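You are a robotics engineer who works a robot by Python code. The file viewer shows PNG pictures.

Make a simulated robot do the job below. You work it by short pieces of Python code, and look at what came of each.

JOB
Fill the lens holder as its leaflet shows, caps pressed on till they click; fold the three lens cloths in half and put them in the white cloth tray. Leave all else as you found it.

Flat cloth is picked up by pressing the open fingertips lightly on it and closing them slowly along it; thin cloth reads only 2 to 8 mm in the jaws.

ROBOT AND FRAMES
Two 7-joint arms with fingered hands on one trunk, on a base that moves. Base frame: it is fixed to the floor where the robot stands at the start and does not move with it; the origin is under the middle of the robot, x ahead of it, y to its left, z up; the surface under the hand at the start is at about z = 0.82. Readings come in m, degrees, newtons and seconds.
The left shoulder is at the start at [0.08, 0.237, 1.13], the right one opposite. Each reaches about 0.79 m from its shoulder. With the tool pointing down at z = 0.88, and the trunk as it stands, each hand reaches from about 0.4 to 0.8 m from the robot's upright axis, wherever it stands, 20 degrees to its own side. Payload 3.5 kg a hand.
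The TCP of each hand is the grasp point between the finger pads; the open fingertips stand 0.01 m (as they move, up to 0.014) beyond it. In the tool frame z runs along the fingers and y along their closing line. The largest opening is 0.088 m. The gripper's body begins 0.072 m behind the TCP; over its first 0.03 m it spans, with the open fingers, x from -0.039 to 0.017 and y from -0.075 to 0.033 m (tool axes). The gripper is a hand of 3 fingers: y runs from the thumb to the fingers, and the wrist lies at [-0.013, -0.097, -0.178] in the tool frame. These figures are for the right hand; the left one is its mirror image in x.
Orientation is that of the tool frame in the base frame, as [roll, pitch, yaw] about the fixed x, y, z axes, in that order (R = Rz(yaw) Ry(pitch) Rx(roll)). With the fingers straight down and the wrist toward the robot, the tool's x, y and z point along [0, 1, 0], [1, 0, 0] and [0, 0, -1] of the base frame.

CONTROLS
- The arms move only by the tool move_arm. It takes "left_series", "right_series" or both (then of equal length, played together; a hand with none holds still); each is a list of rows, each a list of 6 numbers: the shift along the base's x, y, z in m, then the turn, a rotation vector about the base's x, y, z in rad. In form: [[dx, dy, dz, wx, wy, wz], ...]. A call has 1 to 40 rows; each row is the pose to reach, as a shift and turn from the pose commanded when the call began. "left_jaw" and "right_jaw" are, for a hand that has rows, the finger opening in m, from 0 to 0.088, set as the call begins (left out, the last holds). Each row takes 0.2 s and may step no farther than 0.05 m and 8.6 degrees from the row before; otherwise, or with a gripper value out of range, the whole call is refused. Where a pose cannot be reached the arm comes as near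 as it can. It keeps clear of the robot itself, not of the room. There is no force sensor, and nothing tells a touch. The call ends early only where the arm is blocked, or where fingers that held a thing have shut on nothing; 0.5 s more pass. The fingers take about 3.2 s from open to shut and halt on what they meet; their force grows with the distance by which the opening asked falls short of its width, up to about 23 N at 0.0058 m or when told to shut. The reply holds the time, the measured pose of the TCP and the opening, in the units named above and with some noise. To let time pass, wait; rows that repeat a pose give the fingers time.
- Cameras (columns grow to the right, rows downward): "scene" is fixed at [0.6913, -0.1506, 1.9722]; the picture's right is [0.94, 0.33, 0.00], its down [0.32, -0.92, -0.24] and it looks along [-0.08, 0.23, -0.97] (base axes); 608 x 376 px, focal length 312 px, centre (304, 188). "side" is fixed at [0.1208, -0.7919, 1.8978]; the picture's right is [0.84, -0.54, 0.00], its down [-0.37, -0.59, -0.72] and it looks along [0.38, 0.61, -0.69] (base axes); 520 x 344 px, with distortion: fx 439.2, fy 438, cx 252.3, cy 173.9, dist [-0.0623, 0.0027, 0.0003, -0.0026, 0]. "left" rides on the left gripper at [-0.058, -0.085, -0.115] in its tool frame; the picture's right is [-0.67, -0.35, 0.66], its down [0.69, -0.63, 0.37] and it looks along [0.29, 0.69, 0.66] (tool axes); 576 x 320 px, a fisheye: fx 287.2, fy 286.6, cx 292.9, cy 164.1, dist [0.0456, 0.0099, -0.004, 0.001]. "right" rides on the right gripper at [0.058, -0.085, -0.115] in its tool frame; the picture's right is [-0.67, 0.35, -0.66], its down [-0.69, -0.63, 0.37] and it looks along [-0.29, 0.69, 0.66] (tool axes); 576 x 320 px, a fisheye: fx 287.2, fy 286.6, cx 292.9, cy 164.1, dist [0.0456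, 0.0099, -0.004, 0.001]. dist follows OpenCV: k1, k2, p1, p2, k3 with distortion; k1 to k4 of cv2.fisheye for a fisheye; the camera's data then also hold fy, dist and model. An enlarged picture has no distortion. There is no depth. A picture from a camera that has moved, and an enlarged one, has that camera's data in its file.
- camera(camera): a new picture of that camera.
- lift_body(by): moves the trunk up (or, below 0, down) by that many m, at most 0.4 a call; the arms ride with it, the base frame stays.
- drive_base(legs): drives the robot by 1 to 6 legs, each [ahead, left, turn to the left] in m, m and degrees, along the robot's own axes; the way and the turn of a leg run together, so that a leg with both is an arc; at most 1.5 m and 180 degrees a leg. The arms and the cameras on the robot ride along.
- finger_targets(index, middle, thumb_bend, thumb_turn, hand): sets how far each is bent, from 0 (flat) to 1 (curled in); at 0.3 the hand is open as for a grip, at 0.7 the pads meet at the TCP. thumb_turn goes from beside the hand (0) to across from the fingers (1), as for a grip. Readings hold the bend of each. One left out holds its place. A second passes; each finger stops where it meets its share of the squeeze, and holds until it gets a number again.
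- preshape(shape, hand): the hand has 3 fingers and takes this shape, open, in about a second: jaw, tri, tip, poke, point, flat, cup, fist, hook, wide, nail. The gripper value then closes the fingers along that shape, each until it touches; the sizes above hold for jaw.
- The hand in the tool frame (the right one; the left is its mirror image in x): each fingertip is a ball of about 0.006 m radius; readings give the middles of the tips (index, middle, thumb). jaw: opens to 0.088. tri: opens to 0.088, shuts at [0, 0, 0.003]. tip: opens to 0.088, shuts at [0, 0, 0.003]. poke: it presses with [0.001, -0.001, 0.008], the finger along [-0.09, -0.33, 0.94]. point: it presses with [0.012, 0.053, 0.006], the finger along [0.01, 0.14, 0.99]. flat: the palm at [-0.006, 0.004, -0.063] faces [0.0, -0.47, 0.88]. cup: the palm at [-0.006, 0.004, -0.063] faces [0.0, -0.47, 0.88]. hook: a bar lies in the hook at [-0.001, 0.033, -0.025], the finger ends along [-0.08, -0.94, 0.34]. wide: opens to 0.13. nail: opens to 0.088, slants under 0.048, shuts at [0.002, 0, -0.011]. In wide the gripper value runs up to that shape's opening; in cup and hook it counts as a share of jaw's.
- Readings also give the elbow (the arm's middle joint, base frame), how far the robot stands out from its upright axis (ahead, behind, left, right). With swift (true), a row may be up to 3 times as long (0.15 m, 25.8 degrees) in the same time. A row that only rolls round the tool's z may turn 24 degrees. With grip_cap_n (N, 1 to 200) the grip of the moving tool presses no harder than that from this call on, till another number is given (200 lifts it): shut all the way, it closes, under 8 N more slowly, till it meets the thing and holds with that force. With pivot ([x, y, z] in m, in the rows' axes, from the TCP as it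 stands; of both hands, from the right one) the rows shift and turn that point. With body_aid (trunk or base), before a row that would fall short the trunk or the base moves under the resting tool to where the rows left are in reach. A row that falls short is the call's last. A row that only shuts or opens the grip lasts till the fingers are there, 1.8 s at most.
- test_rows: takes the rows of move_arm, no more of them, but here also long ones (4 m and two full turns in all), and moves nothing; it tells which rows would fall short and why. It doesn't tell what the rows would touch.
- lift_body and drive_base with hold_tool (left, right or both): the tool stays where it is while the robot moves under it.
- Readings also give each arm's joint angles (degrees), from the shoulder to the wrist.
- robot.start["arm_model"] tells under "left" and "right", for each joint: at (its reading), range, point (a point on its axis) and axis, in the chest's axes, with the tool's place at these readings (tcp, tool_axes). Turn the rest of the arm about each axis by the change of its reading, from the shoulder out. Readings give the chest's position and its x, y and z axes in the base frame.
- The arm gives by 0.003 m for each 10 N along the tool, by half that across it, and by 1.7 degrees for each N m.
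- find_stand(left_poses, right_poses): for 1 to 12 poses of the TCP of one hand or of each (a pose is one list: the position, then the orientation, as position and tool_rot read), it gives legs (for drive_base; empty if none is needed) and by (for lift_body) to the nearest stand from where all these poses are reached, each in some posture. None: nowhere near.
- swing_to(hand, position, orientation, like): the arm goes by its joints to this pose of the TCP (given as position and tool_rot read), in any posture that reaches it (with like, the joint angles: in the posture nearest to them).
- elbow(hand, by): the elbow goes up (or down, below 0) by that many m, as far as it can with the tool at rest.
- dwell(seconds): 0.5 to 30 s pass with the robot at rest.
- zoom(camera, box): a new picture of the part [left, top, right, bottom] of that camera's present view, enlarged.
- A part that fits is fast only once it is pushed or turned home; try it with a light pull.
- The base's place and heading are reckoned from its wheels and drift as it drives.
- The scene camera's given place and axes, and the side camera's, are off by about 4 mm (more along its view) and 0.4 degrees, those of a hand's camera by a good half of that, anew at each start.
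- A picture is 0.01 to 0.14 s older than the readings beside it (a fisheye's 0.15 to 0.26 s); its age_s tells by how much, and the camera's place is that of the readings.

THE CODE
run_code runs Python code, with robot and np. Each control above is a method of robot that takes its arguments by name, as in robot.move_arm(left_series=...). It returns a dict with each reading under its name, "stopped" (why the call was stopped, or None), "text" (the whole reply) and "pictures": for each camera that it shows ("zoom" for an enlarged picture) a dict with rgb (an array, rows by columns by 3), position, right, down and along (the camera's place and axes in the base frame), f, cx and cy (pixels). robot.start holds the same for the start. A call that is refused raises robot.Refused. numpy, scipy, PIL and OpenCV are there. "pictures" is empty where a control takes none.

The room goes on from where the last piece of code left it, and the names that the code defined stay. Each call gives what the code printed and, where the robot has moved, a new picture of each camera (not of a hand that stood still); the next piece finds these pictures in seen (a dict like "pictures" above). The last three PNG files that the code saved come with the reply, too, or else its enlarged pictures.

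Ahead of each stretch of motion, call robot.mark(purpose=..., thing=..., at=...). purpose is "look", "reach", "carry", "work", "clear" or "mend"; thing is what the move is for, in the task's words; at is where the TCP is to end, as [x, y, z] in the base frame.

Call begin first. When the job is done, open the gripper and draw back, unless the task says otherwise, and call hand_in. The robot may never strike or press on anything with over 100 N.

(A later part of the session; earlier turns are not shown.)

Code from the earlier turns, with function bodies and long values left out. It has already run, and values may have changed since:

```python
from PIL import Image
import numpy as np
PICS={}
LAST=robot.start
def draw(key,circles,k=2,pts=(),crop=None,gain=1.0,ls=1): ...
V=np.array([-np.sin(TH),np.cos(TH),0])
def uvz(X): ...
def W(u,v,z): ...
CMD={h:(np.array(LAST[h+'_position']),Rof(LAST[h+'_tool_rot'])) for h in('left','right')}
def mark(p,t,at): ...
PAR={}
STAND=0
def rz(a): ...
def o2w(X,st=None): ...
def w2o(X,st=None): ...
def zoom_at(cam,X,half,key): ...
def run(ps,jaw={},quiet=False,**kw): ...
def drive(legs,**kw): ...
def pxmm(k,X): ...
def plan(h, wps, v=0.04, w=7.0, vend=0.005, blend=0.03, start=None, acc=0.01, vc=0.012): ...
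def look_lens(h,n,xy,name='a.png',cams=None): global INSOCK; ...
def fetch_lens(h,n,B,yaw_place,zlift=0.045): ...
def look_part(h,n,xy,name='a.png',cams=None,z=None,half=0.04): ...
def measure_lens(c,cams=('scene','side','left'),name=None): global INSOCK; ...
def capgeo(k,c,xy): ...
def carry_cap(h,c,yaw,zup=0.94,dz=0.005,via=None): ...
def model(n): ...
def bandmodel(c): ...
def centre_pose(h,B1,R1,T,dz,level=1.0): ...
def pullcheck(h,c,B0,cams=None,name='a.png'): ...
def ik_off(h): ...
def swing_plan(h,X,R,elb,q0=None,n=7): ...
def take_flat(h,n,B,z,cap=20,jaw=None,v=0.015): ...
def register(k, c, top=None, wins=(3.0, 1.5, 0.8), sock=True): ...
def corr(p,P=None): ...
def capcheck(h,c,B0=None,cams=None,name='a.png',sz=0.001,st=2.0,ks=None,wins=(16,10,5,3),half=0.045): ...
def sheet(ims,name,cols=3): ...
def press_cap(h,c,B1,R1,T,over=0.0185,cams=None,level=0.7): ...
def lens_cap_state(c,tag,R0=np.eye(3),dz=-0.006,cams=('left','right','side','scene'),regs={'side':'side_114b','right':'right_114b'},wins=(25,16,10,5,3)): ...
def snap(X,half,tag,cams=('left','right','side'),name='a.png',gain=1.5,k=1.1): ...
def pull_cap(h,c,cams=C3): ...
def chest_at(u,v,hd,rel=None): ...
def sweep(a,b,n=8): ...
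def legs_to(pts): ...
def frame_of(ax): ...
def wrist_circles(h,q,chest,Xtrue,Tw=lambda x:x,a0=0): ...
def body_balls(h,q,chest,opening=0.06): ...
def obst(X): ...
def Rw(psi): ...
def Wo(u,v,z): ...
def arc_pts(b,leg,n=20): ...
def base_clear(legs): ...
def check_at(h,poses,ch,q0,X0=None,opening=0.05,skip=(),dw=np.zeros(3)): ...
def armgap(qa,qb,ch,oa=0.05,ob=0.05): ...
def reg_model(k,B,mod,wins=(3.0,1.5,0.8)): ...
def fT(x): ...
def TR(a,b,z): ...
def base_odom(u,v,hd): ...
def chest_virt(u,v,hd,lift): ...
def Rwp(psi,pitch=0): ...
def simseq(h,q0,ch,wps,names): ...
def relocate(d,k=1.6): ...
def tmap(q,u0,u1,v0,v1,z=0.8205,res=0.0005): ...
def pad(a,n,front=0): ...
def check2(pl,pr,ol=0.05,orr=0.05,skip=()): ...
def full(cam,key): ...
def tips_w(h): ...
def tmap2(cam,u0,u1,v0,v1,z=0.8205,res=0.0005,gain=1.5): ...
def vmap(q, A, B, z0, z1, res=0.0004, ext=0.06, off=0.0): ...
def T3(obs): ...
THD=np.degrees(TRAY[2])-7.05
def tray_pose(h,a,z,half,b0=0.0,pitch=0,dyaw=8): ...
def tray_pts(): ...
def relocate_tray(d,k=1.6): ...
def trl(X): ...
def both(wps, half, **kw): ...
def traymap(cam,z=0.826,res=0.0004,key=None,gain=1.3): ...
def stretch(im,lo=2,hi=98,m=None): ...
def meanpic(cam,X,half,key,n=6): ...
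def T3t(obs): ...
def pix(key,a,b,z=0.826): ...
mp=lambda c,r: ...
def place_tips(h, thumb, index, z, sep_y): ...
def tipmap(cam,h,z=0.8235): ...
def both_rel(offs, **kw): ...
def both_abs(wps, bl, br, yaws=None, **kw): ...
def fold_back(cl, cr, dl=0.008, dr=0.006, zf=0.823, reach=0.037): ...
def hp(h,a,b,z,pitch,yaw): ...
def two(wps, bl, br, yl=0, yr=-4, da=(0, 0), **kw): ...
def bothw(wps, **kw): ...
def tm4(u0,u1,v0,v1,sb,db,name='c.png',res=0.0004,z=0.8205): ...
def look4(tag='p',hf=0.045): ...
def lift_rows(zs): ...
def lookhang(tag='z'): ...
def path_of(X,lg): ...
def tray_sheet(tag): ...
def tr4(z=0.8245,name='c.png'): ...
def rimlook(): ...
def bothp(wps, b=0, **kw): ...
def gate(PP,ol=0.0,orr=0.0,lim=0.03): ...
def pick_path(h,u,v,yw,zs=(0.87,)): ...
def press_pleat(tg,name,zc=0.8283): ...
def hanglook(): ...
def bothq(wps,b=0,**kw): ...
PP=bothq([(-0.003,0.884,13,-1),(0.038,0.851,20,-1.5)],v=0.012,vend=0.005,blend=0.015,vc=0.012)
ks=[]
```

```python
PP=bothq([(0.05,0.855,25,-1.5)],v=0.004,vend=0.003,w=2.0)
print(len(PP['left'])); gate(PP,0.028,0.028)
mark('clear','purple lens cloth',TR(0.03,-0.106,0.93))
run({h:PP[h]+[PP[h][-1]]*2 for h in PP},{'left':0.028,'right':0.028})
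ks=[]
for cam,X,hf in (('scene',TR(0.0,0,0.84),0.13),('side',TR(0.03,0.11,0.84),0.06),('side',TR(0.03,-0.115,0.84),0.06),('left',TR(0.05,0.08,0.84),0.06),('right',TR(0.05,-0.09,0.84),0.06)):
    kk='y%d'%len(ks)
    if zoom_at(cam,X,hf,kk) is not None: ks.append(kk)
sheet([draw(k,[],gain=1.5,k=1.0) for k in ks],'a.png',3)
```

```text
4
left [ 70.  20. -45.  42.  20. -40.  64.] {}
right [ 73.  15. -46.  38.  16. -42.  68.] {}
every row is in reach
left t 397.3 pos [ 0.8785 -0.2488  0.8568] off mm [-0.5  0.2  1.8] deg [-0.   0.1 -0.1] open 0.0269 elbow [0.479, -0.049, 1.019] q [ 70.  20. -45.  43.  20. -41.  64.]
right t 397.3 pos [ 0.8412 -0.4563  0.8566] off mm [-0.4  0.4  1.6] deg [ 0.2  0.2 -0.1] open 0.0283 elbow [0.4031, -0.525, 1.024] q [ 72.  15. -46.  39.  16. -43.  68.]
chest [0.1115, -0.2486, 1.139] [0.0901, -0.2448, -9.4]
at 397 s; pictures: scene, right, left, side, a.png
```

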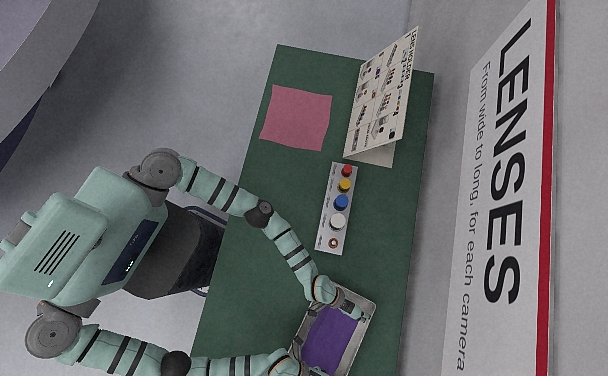

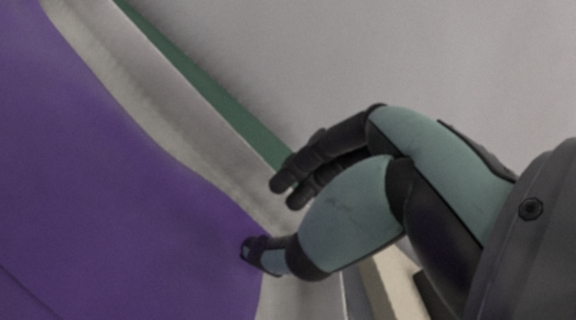

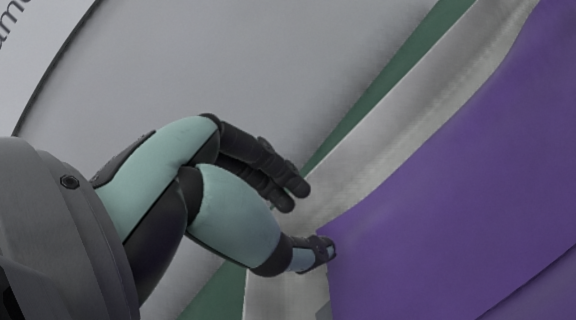

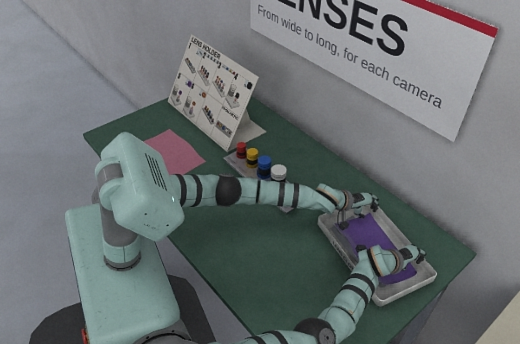

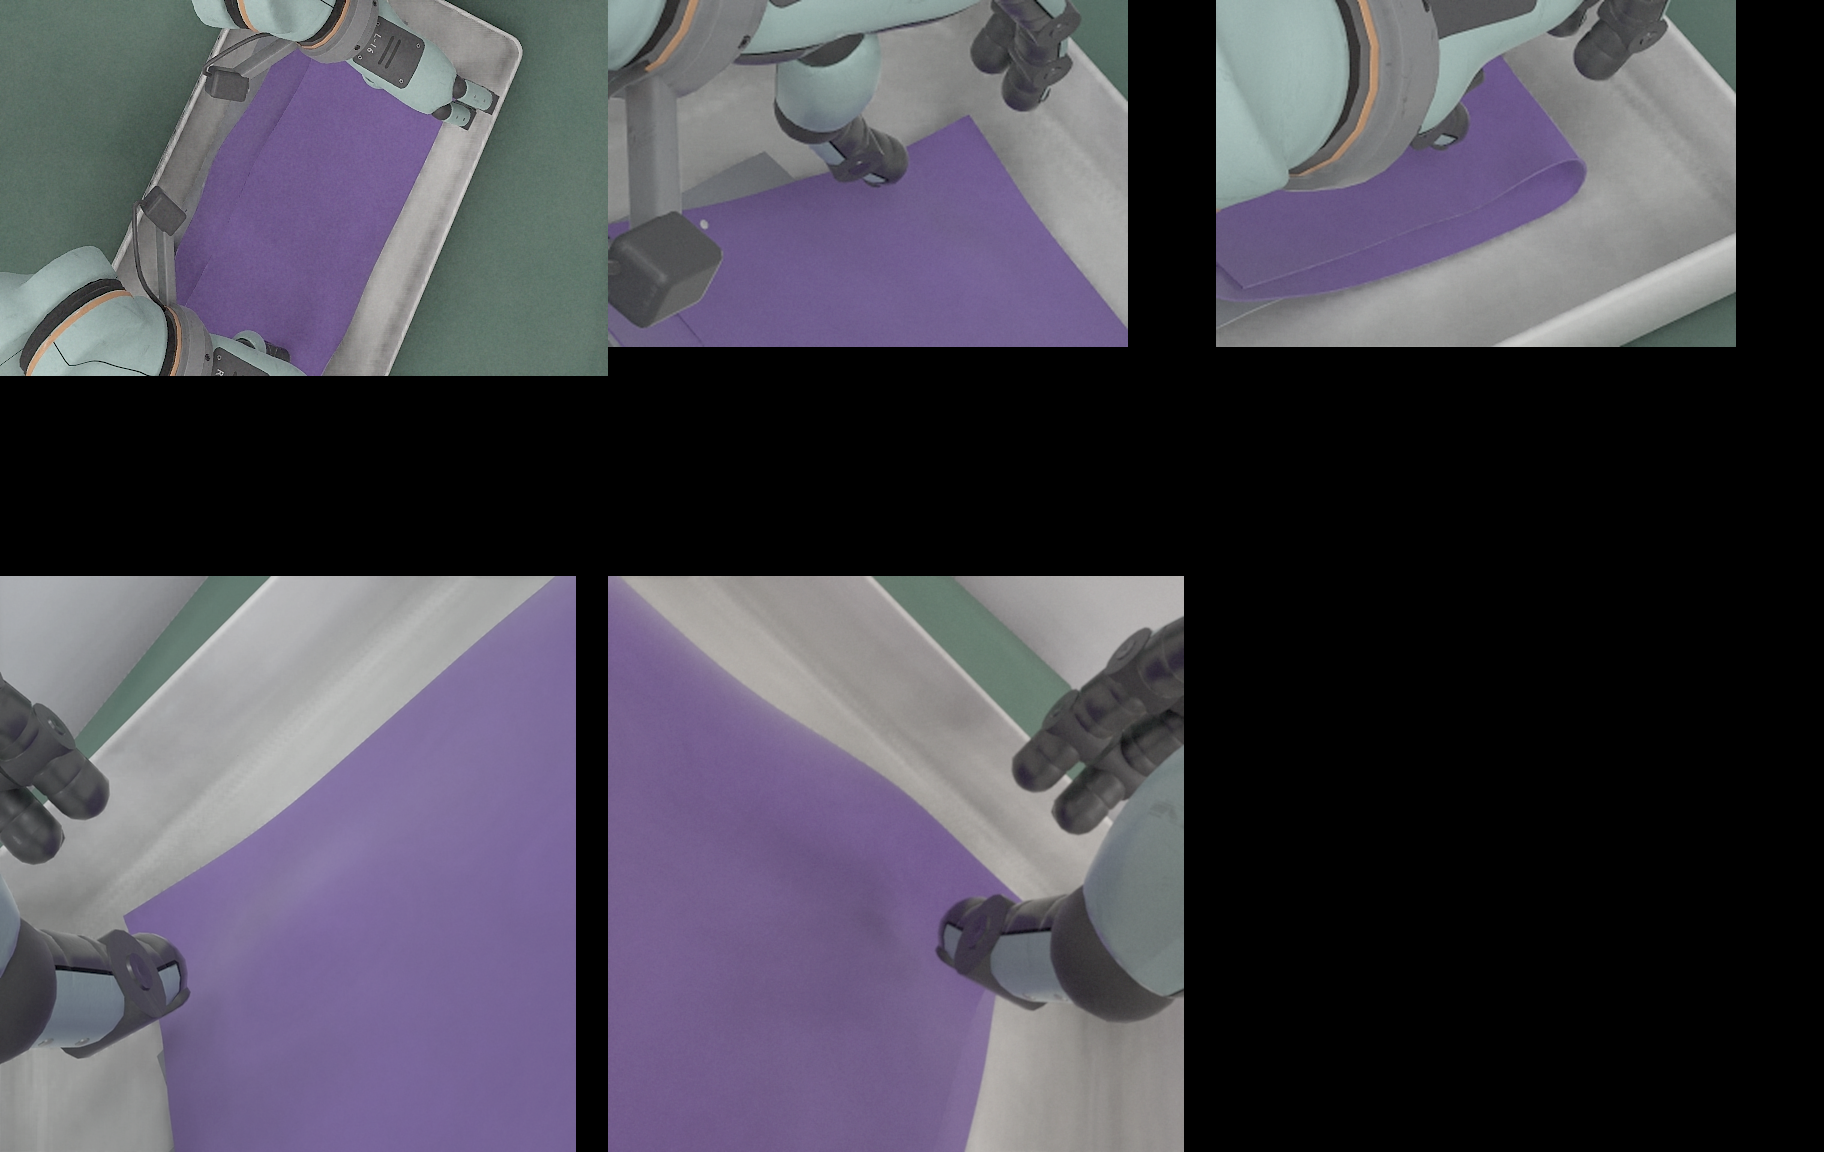

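```python
b=LAST['robot x, y, heading']; Rb=rz(np.radians(b[2])); B0=np.array([b[0],b[1],0]); hd=b[2]+np.degrees(PAR['stand_%d'%STAND][2])-7.05
PP={}
for h,s,yw in(('left',1,-4),('right',-1,4)):
    X=trl(o2w(CMD[h][0]))
    PP[h]=plan(h,[(w2o(TR(X[0]-0.008,X[1],0.893)),None),(w2o(TR(-0.07,X[1],0.915)),Rwp(THD+yw,10)),(B0+Rb@[0.485,0.01+s*0.109,0.89],Rwp(hd+yw))],v=0.035,vend=0.008,blend=0.03,vc=0.02)
gate(PP,0.041,0.041); ql,qr=check2(PP['left'],PP['right'],0.041,0.041)
run({h:PP[h][:3] for h in PP}) if False else None
mark('clear','purple lens cloth',o2w(PP['right'][-1][0]))
run({h:PP[h]+[PP[h][-1]] for h in PP},{'left':0.033,'right':0.033})
tr4(z=0.83)
```

```text
left [  46.   36.  -36.  122.   68. -122.   96.] {}
right [  44.   29.  -33.  120.   66. -128.   96.] {}
every row is in reach
left end [  46.   36.  -36.  122.   68. -122.   96.] {}
right end [  44.   29.  -33.  120.   66. -128.   96.] {}
max j4 122.0 120.0 max j7 96.0 96.0 gap (0.049, 'cam', 'cam', 0)
every row is in reach
left t 401.5 pos [ 0.5862 -0.206   0.8923] off mm [-1.8  0.6  2.3] deg [ 0.1 -0.1 -0.3] open 0.0322 elbow [0.418, 0.082, 0.957] q [  46.   37.  -37.  122.   68. -121.   97.]
right t 401.5 pos [ 0.5518 -0.4219  0.8915] off mm [-0.6 -0.2  1.5] deg [-0.1 -0.2  0.1] open 0.0325 elbow [0.3, -0.629, 0.936] q [  45.   30.  -34.  120.   65. -126.   96.]
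chest [0.1098, -0.2484, 1.1393] [0.09, -0.2448, -9.4]
at 402 s; pictures: scene, right, left, side, c.png
```

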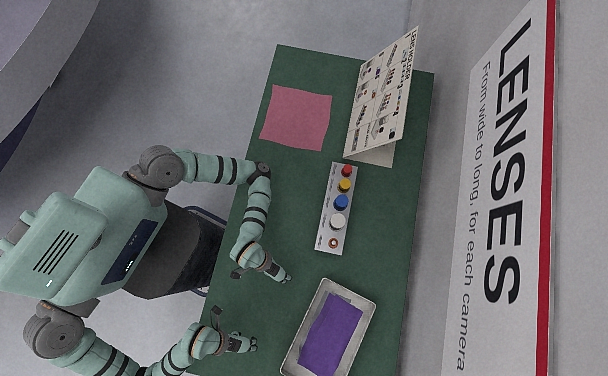

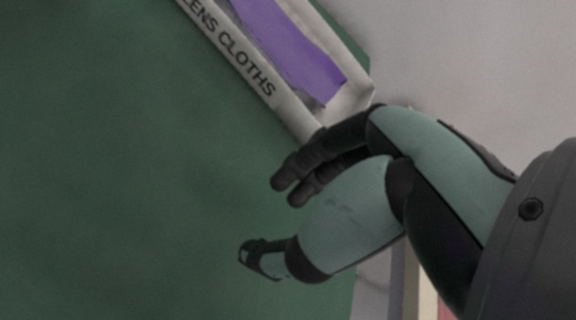

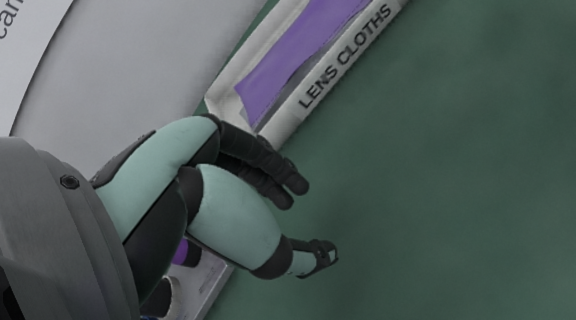

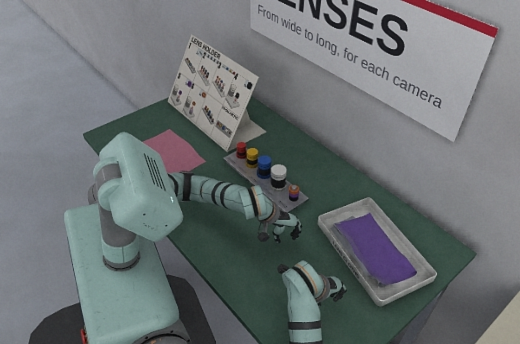

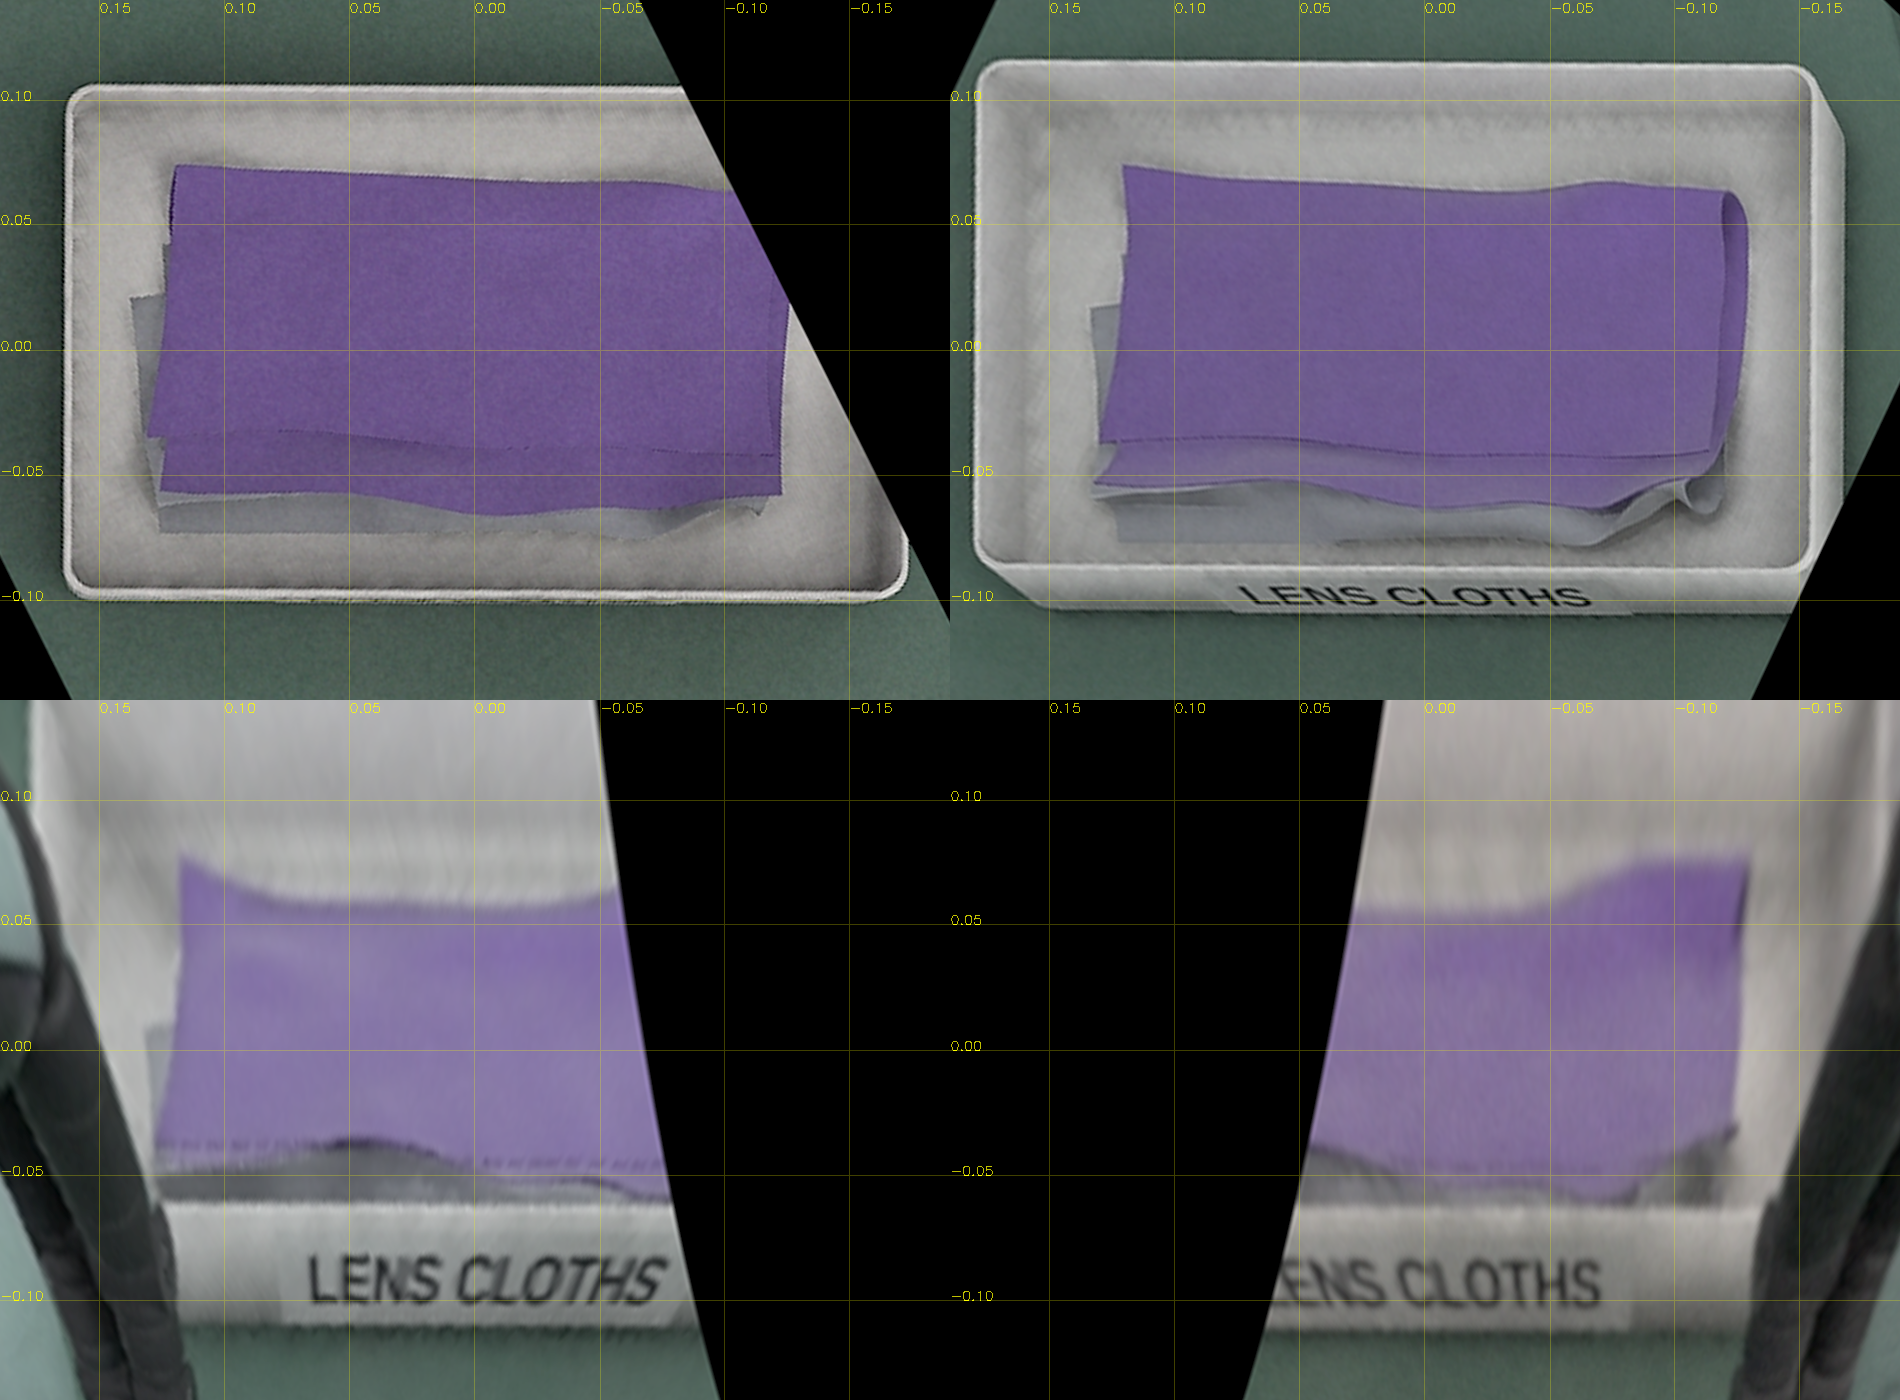

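```python
im=[]
for cam in('scene','side'):
    zoom_at(cam,W(0.51,0.34,0.82),0.2,'tm_'+cam); t=tmap(corr(PICS['tm_'+cam]),0.35,0.67,0.18,0.50,0.8205,0.0004); im.append((255*(t/255.)**(1/1.2)).astype(np.uint8))
Image.fromarray(np.hstack(im)).save('c.png')
lg=legs_to([(0.014,0.329,0)]); print(lg); base_clear(lg)
for X in (CMD['left'][0],CMD['right'][0],np.array(LAST['left_elbow'])):
    o=path_of(X,lg); print([tuple(map(float,p)) for p in o[::max(1,len(o)//6)]])
print(LAST['stands out'])
```

```text
[[-0.15171794840015518, 0.5748796155378708, 14.916965790538237]]
[0.014 0.329 0.   ] 0.0 0.10586326355184353
[(0.589, -0.269, 0.89), (0.587, -0.155, 0.89), (0.581, -0.04, 0.89), (0.57, 0.074, 0.89), (0.554, 0.187, 0.89), (0.533, 0.299, 0.89), (0.508, 0.411, 0.89)]
[(0.533, -0.48, 0.89), (0.54, -0.367, 0.89), (0.542, -0.255, 0.89), (0.54, -0.142, 0.89), (0.533, -0.03, 0.89), (0.522, 0.082, 0.89), (0.505, 0.193, 0.89)]
[(0.447, 0.035, 0.957), (0.433, 0.143, 0.957), (0.415, 0.251, 0.957), (0.392, 0.357, 0.957), (0.365, 0.463, 0.957), (0.333, 0.568, 0.957), (0.297, 0.671, 0.957)]
[0.54, 0.26, 0.45, 0.42]
at 402 s; pictures: c.png
```

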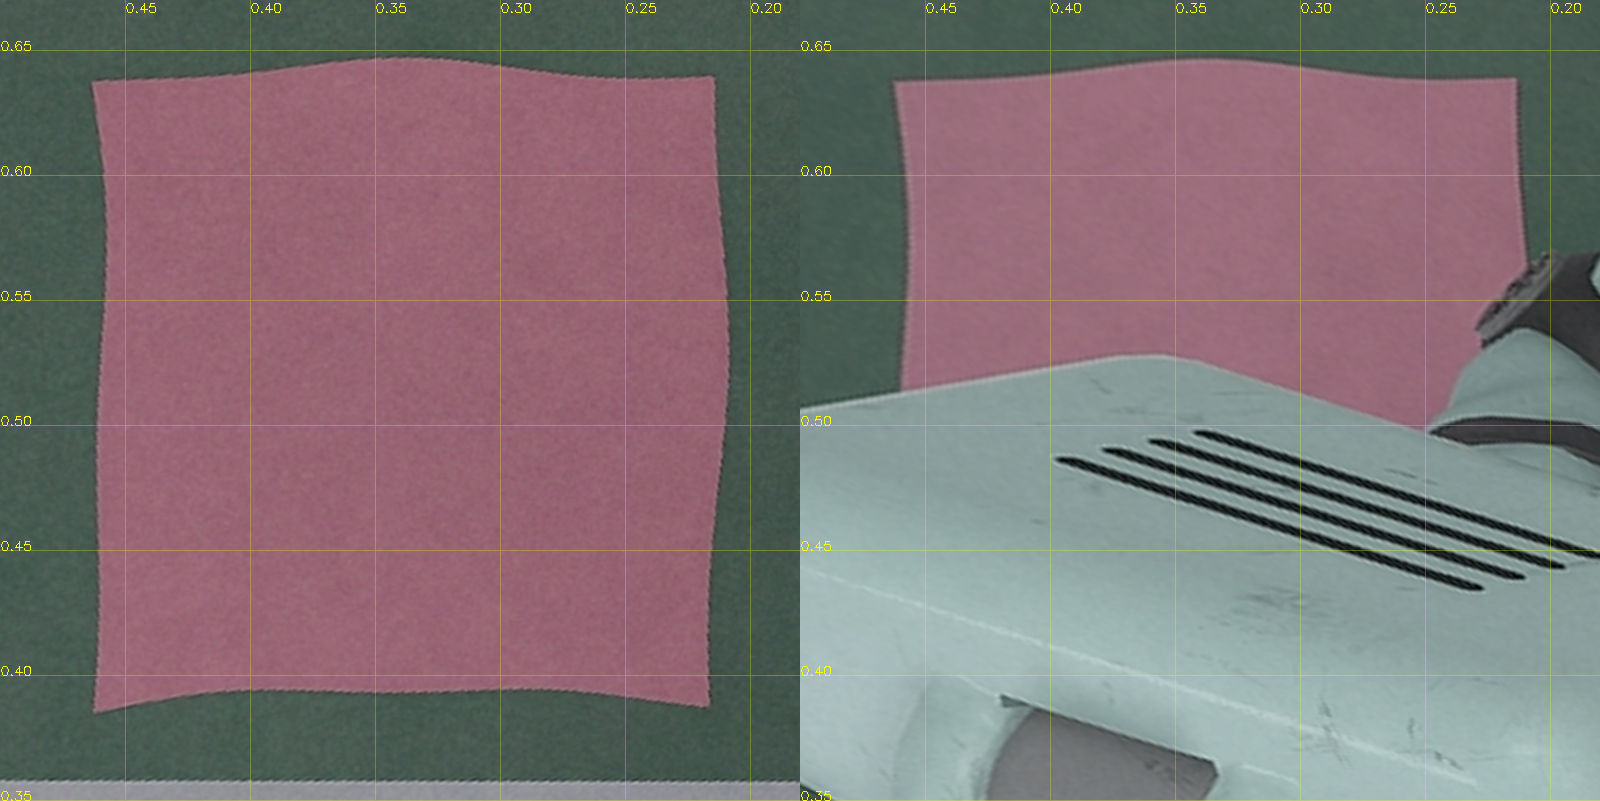

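```python
lg=legs_to([(0.014,0.326,0)])
mark('reach','pink lens cloth',W(0.50,0.229,0.89))
drive(lg); robot.dwell(seconds=0.5)
for h in('left','right'): print(h,np.round(uvz(o2w(CMD[h][0])),4))
tm4(0.35,0.67,0.16,0.52,0,0)
```

```text
left t 404.7 pos [0.4249 0.4989 0.8923] off mm [0. 0. 0.] deg [0. 0. 0.] open 0.0322 elbow [0.188, 0.731, 0.957] q [  46.   37.  -37.  122.   68. -121.   97.]
right t 404.7 pos [0.4481 0.2818 0.8919] off mm [0. 0. 0.] deg [0. 0. 0.] open 0.0325 elbow [0.26, 0.014, 0.936] q [  45.   30.  -34.  120.   65. -126.   96.]
chest [-0.0246, 0.3349, 1.1393] [-0.0411, 0.3304, 5.9]
left [0.4944 0.449  0.8923]
right [0.4967 0.2307 0.8919]
(1800, 1602)
at 405 s; pictures: scene, right, left, side, c.png
```

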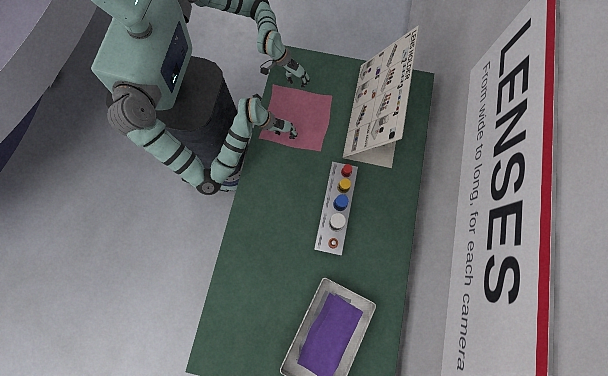

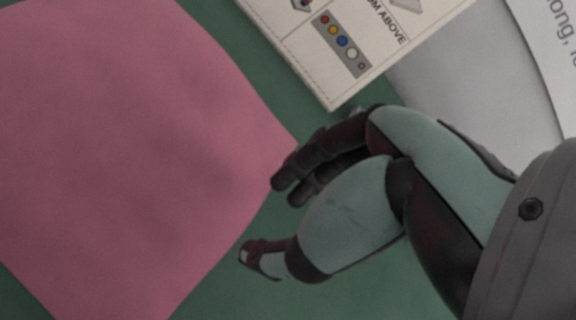

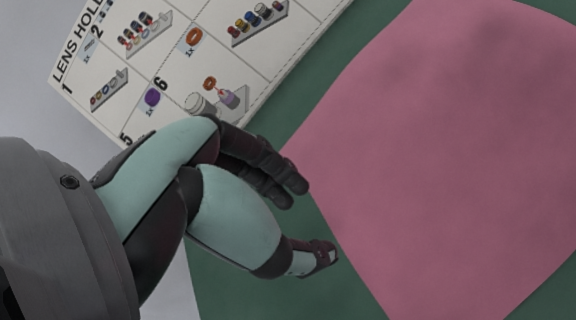

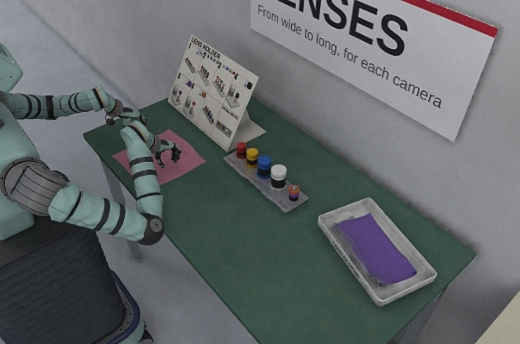

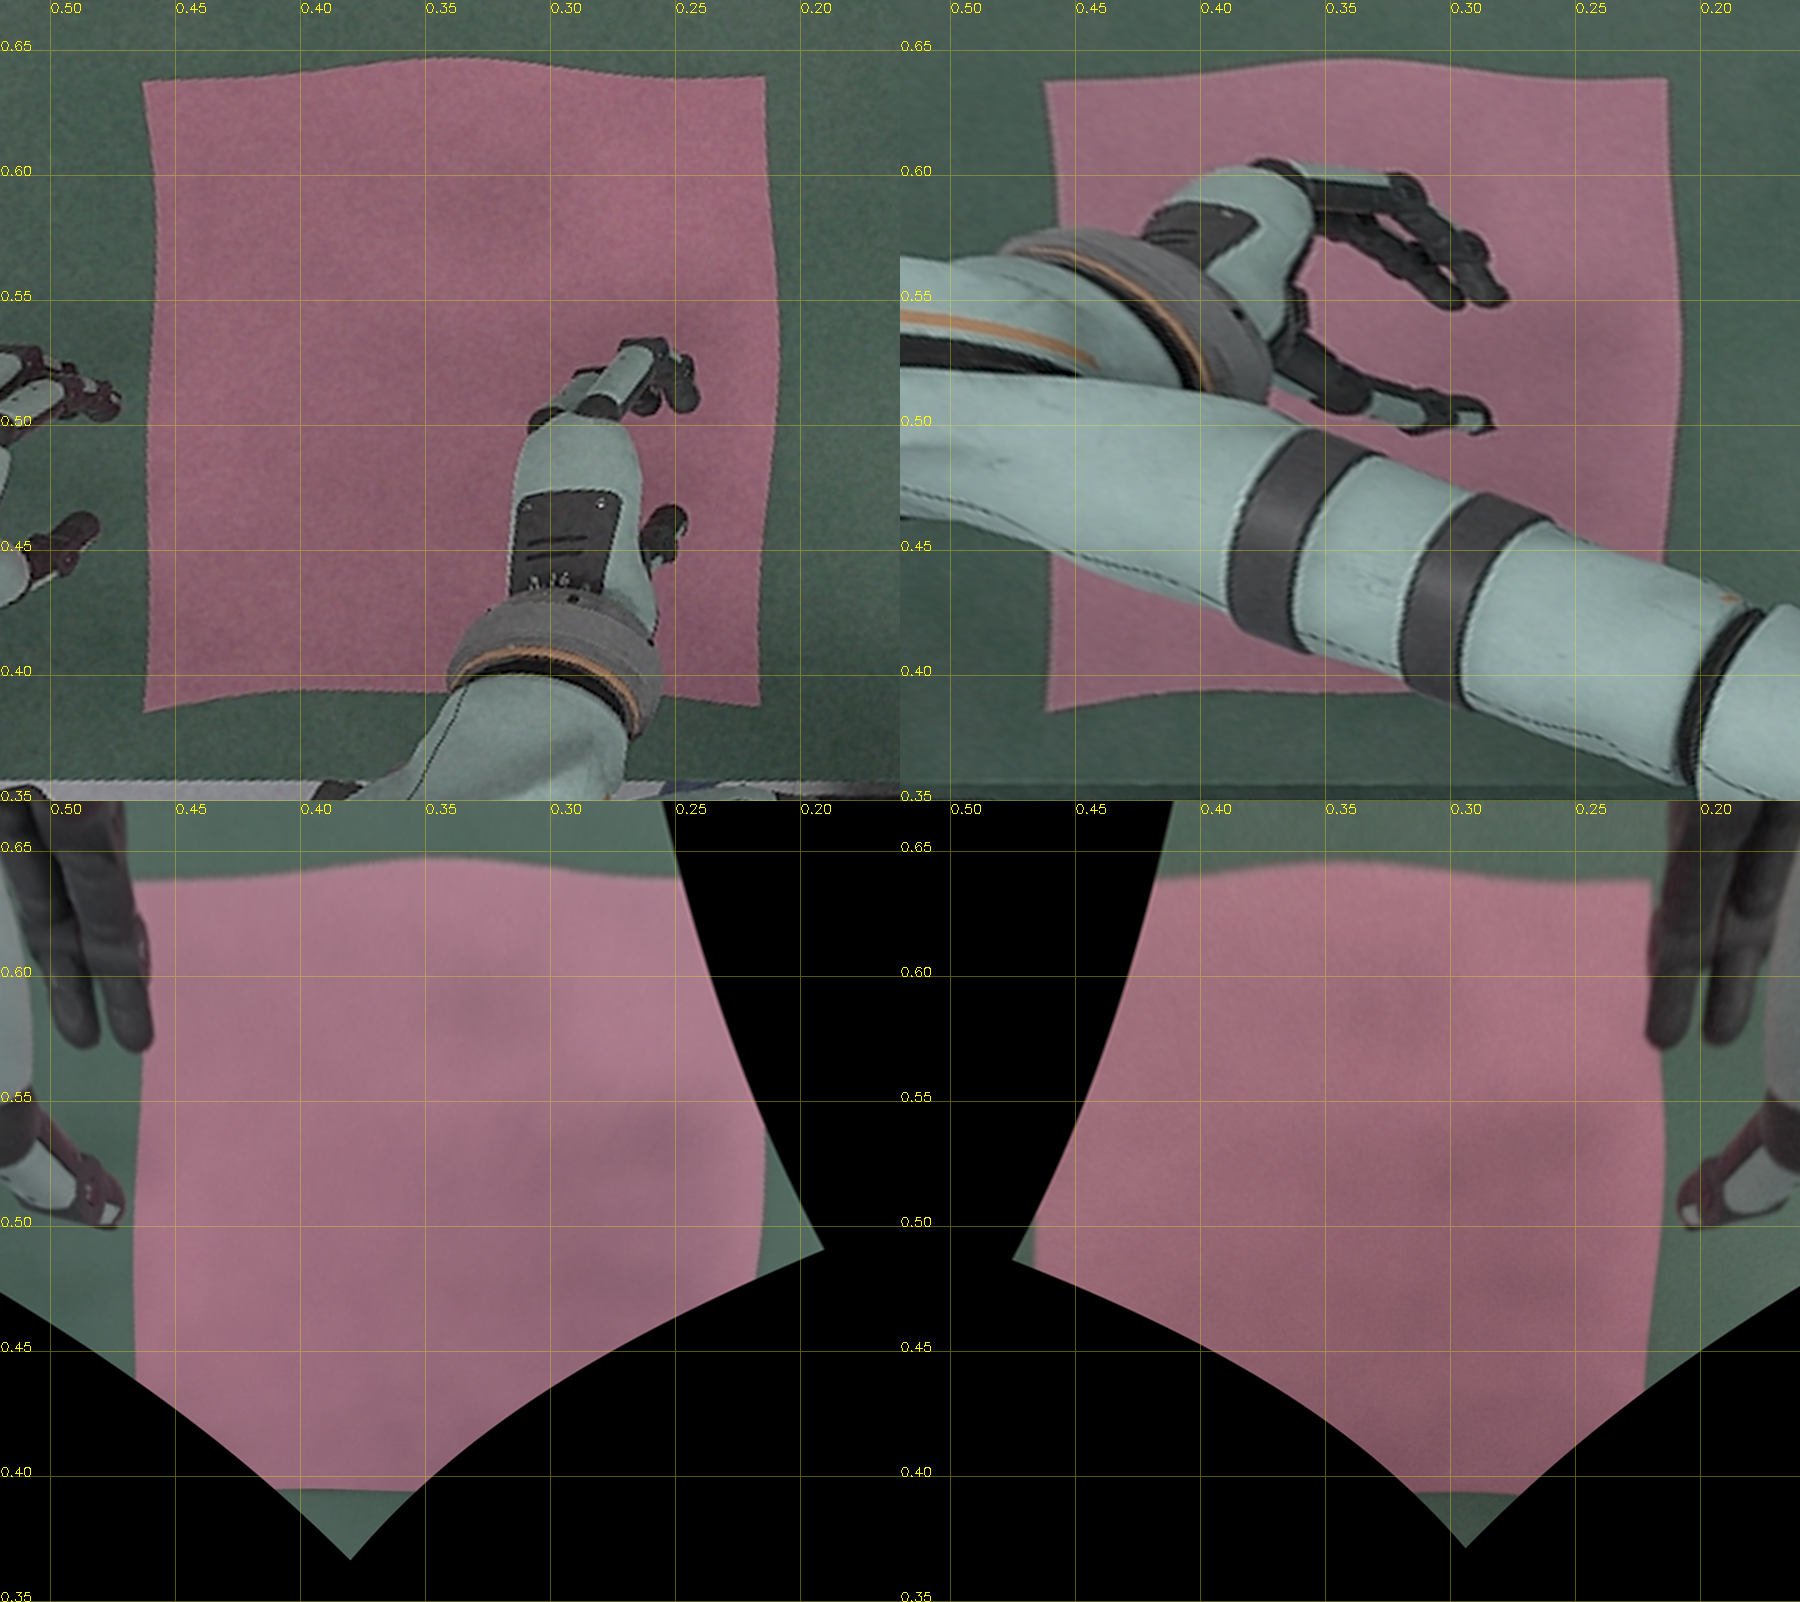

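```python
PAR['stand_%d'%STAND][:2]-=0.0055*V[:2]
PP={}
for h,v,yw,zc in(('left',0.443,-3,0.8278),('right',0.229,3,0.8272)):
    PP[h]=plan(h,[(Wo(0.501,v,0.85),Rwp(yw)),(Wo(0.501,v,zc),None)],v=0.014,vend=0.003,blend=0.01,vc=0.012)
gate(PP,0.041,0.041)
mark('reach','pink lens cloth',W(0.501,0.229,0.828))
run({h:PP[h]+[PP[h][-1]] for h in PP},{'left':0.041,'right':0.041})
for h in PP: print(h,[np.round(uvz(t),4) for t in tips_w(h)])
mark('work','pink lens cloth',W(0.501,0.229,0.828))
run({h:[CMD[h]] for h in PP},{'left':0.014,'right':0.014},grip_cap_n=8)
robot.dwell(seconds=0.5)
for h in PP: print(h,[np.round(uvz(t),4) for t in tips_w(h)])
look4(); tm4(0.35,0.67,0.16,0.52,0,0)
```

```text
left [  41.   36.  -42.  116.   54. -107.   90.] {'table': (0.051, 'palm', 6)}
right [  41.   30.  -40.  114.   52. -111.   90.] {'table': (0.05, 'palm', 6)}
every row is in reach
left t 406.9 pos [0.432  0.497  0.8307] off mm [ 0.5 -2.   2.9] deg [ 0.1 -0.2 -0. ] open 0.0399 elbow [0.167, 0.728, 0.936] q [  41.   36.  -41.  116.   54. -107.   90.]
right t 406.9 pos [0.4521 0.2834 0.8295] off mm [ 0.1 -2.6  2.3] deg [ 0.3  0.  -0. ] open 0.0395 elbow [0.24, 0.009, 0.919] q [  40.   30.  -40.  114.   52. -112.   90.]
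chest [-0.0246, 0.3311, 1.1396] [-0.0436, 0.3275, 5.8]
left [array([0.5266, 0.4352, 0.8277]), array([0.5285, 0.4488, 0.8272]), array([0.474 , 0.4433, 0.8274])]
right [array([0.5266, 0.2329, 0.8268]), array([0.5287, 0.2192, 0.8269]), array([0.4737, 0.2254, 0.8271])]
left t 408.2 pos [0.4331 0.4968 0.8292] off mm [ 1.6 -2.2  1.4] deg [ 0.1 -0.1 -0. ] open 0.0189 elbow [0.167, 0.727, 0.935] q [  41.   36.  -41.  116.   54. -107.   90.]
right t 408.2 pos [0.4533 0.2837 0.828 ] off mm [ 1.3 -2.3  0.8] deg [ 0.3  0.2 -0. ] open 0.0185 elbow [0.24, 0.009, 0.919] q [  40.   30.  -40.  114.   52. -111.   90.]
chest [-0.0234, 0.3312, 1.1392] [-0.0435, 0.3275, 5.8]
left [array([0.5123, 0.4344, 0.8271]), array([0.5166, 0.4491, 0.8272]), array([0.4947, 0.4404, 0.8297])]
right [array([0.5101, 0.231 , 0.8267]), array([0.5135, 0.2184, 0.8258]), array([0.4941, 0.2266, 0.8281])]
(1800, 1602)
at 409 s; pictures: scene, right, left, side, a.png, c.png
```

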